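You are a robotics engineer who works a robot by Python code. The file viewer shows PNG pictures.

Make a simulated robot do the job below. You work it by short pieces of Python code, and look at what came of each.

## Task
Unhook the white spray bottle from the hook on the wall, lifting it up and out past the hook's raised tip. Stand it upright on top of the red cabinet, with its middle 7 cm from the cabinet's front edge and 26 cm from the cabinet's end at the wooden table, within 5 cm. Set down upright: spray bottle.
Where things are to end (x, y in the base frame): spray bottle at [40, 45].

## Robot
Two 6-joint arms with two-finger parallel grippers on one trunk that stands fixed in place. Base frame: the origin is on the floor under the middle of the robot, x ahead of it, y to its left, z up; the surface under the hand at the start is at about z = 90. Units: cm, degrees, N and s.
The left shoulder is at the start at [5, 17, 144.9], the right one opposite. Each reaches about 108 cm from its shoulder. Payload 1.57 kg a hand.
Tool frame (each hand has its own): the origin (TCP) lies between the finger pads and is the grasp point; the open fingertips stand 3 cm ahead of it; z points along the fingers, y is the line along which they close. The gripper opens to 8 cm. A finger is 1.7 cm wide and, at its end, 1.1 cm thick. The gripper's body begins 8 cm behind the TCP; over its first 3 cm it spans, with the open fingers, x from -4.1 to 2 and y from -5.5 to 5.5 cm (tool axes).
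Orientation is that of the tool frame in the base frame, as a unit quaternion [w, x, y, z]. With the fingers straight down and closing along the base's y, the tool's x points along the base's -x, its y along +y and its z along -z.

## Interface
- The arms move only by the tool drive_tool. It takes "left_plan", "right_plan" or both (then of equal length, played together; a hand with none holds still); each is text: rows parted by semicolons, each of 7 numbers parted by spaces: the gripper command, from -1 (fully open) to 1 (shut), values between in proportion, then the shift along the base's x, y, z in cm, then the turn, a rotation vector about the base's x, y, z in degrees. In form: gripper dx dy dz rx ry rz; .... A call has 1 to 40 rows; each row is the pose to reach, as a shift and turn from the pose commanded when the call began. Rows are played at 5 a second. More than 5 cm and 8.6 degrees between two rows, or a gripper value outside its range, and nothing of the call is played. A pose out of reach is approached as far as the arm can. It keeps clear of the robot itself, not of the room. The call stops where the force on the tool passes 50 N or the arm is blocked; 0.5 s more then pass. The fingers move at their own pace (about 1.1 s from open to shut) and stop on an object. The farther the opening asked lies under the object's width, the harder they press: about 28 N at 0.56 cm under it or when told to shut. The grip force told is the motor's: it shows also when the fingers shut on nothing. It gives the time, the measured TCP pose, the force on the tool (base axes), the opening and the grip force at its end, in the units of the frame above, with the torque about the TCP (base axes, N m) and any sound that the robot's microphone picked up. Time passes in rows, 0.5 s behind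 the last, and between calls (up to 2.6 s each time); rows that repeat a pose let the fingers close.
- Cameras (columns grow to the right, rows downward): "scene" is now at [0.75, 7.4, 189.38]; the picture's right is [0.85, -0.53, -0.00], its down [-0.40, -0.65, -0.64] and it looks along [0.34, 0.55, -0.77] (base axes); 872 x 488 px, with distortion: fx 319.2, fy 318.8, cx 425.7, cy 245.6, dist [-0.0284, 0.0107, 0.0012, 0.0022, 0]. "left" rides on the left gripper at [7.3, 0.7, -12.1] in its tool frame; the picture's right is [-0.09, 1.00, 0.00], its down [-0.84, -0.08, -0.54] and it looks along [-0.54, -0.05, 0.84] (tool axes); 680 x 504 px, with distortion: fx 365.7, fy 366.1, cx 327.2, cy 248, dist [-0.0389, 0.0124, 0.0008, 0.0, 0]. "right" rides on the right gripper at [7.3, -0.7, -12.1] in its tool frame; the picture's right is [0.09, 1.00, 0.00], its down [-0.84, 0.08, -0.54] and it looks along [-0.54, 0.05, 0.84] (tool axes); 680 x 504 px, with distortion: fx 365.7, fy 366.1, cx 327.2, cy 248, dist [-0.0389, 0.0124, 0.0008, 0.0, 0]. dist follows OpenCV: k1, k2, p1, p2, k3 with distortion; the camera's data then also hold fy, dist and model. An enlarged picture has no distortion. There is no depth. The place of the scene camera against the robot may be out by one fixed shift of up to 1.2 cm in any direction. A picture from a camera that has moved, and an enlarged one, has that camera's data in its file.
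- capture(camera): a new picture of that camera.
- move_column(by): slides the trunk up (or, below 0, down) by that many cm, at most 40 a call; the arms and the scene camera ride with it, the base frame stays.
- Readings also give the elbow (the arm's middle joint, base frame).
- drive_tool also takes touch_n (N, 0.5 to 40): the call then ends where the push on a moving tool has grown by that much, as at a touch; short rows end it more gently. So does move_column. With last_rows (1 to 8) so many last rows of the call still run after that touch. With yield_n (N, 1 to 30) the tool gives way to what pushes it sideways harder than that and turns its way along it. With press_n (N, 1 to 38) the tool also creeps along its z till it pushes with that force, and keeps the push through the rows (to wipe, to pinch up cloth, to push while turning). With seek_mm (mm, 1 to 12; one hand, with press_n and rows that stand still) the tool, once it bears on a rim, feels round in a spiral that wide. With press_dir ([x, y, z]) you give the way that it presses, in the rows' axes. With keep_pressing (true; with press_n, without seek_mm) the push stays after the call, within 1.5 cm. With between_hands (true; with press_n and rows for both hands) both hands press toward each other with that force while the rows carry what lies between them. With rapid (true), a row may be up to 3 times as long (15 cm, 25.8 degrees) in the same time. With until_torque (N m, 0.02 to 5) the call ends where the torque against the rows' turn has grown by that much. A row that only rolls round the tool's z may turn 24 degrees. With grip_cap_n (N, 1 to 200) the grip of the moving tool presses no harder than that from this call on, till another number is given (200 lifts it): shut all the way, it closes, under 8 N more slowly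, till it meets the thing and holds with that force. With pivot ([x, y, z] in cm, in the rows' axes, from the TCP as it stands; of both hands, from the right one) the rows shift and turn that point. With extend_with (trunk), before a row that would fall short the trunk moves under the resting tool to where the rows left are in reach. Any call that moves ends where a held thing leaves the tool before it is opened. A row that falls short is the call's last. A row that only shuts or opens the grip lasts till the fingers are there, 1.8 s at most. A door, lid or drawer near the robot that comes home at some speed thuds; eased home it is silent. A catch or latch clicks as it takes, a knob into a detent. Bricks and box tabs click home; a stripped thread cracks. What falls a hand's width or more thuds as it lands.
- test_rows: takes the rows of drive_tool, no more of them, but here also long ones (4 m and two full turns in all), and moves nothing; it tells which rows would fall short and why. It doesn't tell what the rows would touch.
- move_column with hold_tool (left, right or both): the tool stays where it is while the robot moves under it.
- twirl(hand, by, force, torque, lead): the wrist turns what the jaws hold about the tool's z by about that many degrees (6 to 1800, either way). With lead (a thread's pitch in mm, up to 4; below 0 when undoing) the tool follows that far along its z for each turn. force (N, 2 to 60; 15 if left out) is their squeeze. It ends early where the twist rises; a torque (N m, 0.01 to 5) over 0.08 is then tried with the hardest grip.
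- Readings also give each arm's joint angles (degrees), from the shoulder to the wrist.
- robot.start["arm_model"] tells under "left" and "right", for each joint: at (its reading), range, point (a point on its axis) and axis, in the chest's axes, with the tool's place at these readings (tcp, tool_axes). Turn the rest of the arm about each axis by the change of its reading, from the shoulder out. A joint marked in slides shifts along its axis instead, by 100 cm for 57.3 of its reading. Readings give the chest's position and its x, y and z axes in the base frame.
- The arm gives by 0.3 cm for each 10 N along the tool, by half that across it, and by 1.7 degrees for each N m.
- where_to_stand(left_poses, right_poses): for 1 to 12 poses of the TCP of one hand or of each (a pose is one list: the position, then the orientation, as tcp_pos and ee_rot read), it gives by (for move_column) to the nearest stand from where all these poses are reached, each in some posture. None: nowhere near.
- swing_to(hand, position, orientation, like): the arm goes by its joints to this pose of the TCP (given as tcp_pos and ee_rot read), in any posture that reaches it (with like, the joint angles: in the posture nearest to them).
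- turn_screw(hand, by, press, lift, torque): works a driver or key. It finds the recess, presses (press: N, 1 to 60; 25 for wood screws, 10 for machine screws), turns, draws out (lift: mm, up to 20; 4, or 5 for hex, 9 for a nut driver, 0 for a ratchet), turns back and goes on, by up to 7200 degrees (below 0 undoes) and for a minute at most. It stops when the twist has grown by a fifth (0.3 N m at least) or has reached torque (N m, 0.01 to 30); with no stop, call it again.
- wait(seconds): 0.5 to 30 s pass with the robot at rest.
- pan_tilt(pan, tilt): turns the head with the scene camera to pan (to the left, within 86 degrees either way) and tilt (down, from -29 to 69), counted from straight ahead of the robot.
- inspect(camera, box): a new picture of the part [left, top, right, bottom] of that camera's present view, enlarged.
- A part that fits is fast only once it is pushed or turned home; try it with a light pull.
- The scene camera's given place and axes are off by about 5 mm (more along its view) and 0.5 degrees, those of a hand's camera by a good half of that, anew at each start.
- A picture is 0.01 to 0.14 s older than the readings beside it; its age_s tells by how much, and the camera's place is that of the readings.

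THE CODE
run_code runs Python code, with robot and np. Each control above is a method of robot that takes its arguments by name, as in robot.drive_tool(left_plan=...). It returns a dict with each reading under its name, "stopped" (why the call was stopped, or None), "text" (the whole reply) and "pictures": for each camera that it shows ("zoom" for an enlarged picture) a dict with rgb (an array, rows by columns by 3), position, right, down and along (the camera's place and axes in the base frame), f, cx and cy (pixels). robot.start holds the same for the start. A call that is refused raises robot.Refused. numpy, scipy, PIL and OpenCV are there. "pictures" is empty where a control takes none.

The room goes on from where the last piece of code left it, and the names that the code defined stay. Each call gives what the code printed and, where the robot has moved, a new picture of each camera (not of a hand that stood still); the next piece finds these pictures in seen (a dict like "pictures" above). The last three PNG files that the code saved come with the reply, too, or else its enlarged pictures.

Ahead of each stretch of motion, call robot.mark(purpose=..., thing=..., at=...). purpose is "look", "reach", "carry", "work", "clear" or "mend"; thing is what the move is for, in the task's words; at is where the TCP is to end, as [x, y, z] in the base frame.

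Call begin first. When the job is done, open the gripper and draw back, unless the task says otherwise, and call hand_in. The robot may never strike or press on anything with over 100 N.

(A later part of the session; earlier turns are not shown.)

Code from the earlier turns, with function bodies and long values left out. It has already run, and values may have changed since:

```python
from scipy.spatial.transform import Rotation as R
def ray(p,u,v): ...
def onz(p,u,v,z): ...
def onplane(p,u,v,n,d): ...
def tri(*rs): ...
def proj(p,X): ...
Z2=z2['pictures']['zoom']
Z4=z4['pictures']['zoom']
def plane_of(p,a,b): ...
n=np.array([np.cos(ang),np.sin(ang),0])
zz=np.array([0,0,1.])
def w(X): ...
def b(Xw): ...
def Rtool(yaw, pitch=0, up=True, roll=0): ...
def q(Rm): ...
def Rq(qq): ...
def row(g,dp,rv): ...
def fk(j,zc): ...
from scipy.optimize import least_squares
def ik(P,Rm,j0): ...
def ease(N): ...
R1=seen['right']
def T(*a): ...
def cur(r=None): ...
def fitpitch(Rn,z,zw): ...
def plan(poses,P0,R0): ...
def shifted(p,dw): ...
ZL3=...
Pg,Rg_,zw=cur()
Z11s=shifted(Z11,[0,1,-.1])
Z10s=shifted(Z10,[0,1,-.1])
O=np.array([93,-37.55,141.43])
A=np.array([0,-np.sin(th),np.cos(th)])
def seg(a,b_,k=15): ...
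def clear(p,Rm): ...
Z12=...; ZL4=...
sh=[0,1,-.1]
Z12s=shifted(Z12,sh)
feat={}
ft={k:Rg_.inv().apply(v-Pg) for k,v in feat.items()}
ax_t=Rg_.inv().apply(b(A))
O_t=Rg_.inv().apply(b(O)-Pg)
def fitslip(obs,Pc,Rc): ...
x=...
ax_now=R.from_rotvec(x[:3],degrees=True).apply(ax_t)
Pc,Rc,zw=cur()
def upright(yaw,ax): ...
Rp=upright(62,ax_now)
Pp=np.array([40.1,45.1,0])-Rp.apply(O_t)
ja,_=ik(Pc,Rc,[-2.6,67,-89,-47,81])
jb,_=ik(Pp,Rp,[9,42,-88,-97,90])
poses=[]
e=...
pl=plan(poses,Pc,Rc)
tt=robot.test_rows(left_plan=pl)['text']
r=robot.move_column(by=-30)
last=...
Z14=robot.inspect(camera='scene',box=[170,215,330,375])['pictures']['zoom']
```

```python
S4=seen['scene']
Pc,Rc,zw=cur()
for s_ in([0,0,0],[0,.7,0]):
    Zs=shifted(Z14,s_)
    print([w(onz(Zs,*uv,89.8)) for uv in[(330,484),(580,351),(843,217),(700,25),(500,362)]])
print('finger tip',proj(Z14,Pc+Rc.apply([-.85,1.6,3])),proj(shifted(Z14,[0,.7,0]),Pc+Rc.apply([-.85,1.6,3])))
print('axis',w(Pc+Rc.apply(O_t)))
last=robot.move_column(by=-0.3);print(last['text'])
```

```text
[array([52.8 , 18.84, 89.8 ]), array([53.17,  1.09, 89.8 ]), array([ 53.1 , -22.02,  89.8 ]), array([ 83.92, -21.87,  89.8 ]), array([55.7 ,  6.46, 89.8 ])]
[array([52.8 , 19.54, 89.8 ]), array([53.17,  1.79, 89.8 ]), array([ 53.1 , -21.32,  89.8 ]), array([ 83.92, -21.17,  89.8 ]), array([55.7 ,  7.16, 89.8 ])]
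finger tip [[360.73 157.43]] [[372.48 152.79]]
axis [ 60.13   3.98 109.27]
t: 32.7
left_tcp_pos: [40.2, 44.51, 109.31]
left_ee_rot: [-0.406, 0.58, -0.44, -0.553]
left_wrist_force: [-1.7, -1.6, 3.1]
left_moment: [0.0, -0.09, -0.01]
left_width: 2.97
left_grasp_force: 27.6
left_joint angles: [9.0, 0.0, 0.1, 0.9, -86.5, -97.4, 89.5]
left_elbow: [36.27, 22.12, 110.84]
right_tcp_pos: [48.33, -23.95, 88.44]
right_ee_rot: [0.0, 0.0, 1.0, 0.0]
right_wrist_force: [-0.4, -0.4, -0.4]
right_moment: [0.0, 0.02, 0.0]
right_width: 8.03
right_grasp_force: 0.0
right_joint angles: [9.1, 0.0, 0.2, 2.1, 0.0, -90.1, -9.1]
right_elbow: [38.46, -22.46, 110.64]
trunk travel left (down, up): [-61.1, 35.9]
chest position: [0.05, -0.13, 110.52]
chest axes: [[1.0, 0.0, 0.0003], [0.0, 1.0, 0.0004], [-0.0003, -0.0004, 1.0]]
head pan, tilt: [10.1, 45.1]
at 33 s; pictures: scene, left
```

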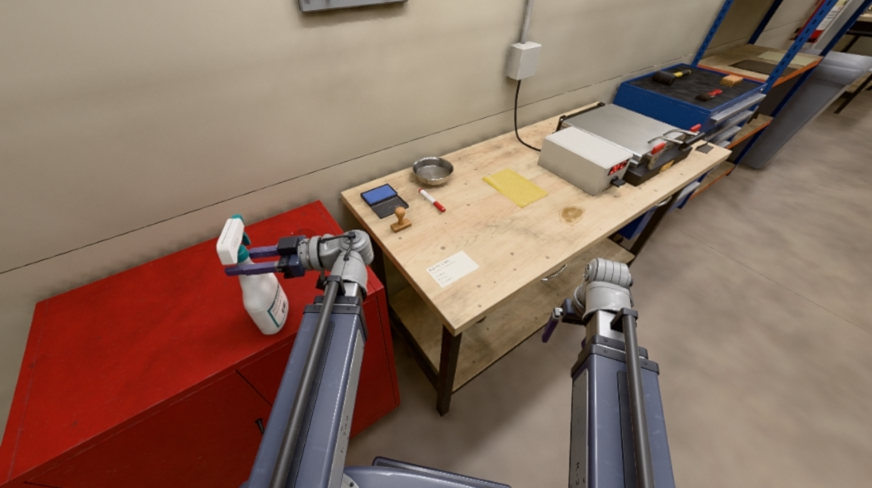

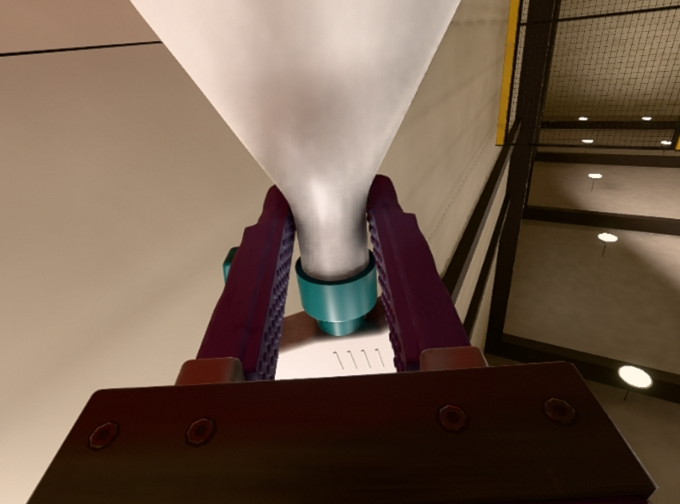

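```python
Pc,Rc,zw=cur()
d=-Rc.apply([0,0,1]);d[2]=0;d/=np.linalg.norm(d)
poses=[(-0.02,Pc,Rc)]*2
for e in ease(11):
    s_=13*e;g=-0.02-0.98*np.clip((s_-7)/5.5,0,1);poses.append((g,Pc+d*s_,Rc))
pl=plan(poses,Pc,Rc);tt=robot.test_rows(left_plan=pl)['text'];print(tt)
if 'every row' in tt:
    robot.mark(purpose='clear',thing='white spray bottle',at=[float(v) for v in poses[-1][1]])
    last=robot.drive_tool(left_plan=pl);print(last['text'])
    Z15=robot.inspect(camera='scene',box=[170,200,330,360])['pictures']['zoom']
```

```text
every row is in reach
t: 37.6
left_tcp_pos: [43.9, 32.25, 108.9]
left_ee_rot: [-0.404, 0.582, -0.445, -0.549]
left_wrist_force: [0.0, 0.0, -0.2]
left_moment: [0.03, 0.01, -0.01]
left_width: 8.0
left_grasp_force: 0.0
left_joint angles: [-7.3, 0.0, 1.2, 1.9, -85.6, -113.6, 90.8]
left_elbow: [40.11, 12.53, 110.58]
right_tcp_pos: [48.37, -23.93, 88.42]
right_ee_rot: [0.0, 0.0, 1.0, 0.0]
right_wrist_force: [0.1, -0.3, 0.4]
right_moment: [0.0, 0.0, 0.01]
right_width: 8.03
right_grasp_force: 0.1
right_joint angles: [9.1, 0.0, 0.2, 2.1, 0.0, -90.1, -9.1]
right_elbow: [38.46, -22.46, 110.64]
left joints allow a turn about the tool's z of: [260.0, -80.0]
trunk travel left (down, up): [-61.1, 35.9]
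chest position: [0.1, -0.1, 110.51]
chest axes: [[1.0, 0.0, -0.0001], [0.0, 1.0, 0.0001], [0.0001, -0.0001, 1.0]]
head pan, tilt: [10.1, 45.1]
at 38 s; pictures: scene, left, 088_zoom.png
```

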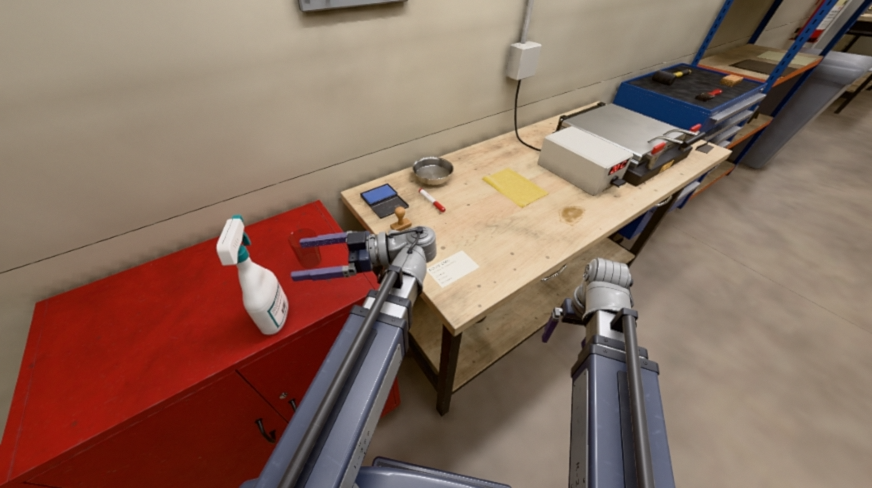

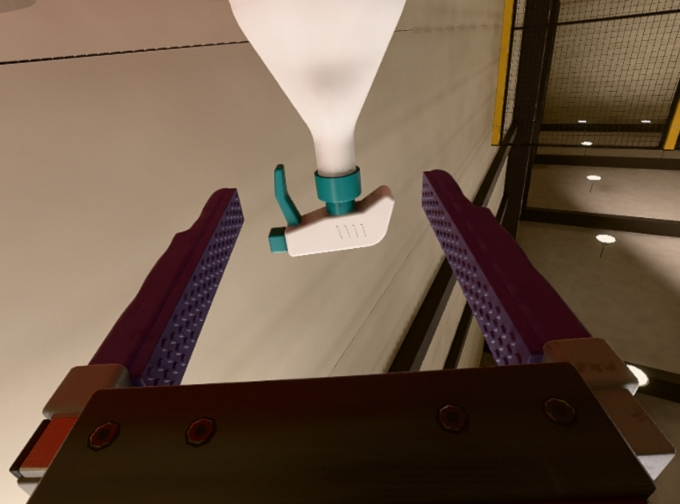

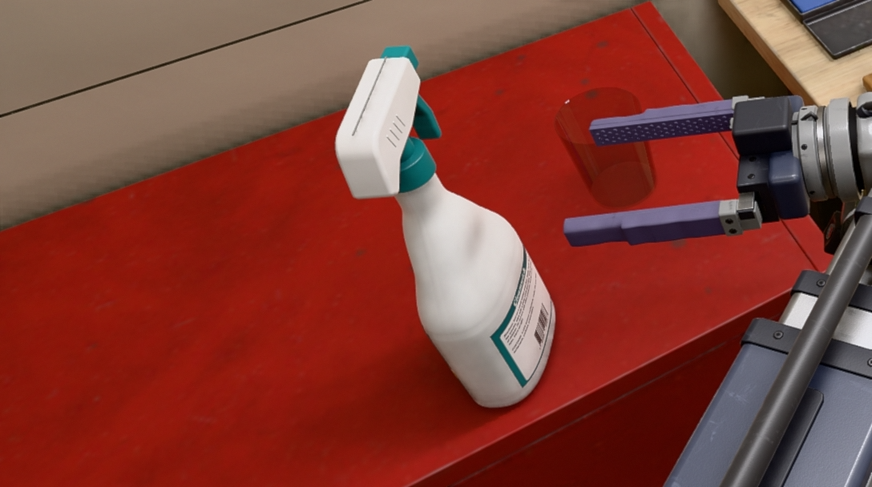

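```python
X,e=tri(ray(Z15,410,175),ray(seen['left'],337,175));print('collar',X,e)
front=w(onz(Z15,600,385,89.8));end=w(onz(Z15,715,93,89.8))
print('from front',w(X)[0]-front[0],'from end',w(X)[1]-end[1])
print('cup',w(onz(Z15,622,184,89.8)))
```

```text
collar [ 39.91  44.48 110.58] [0.07019094072702951, 0.07019094072704597]
from front 6.57779021180616 from end 25.600203524941882
cup [72.59 -9.41 89.8 ]
at 38 s; pictures: none, as the robot has not moved
```

Request:
hand_in()

```text
Handed in.
```

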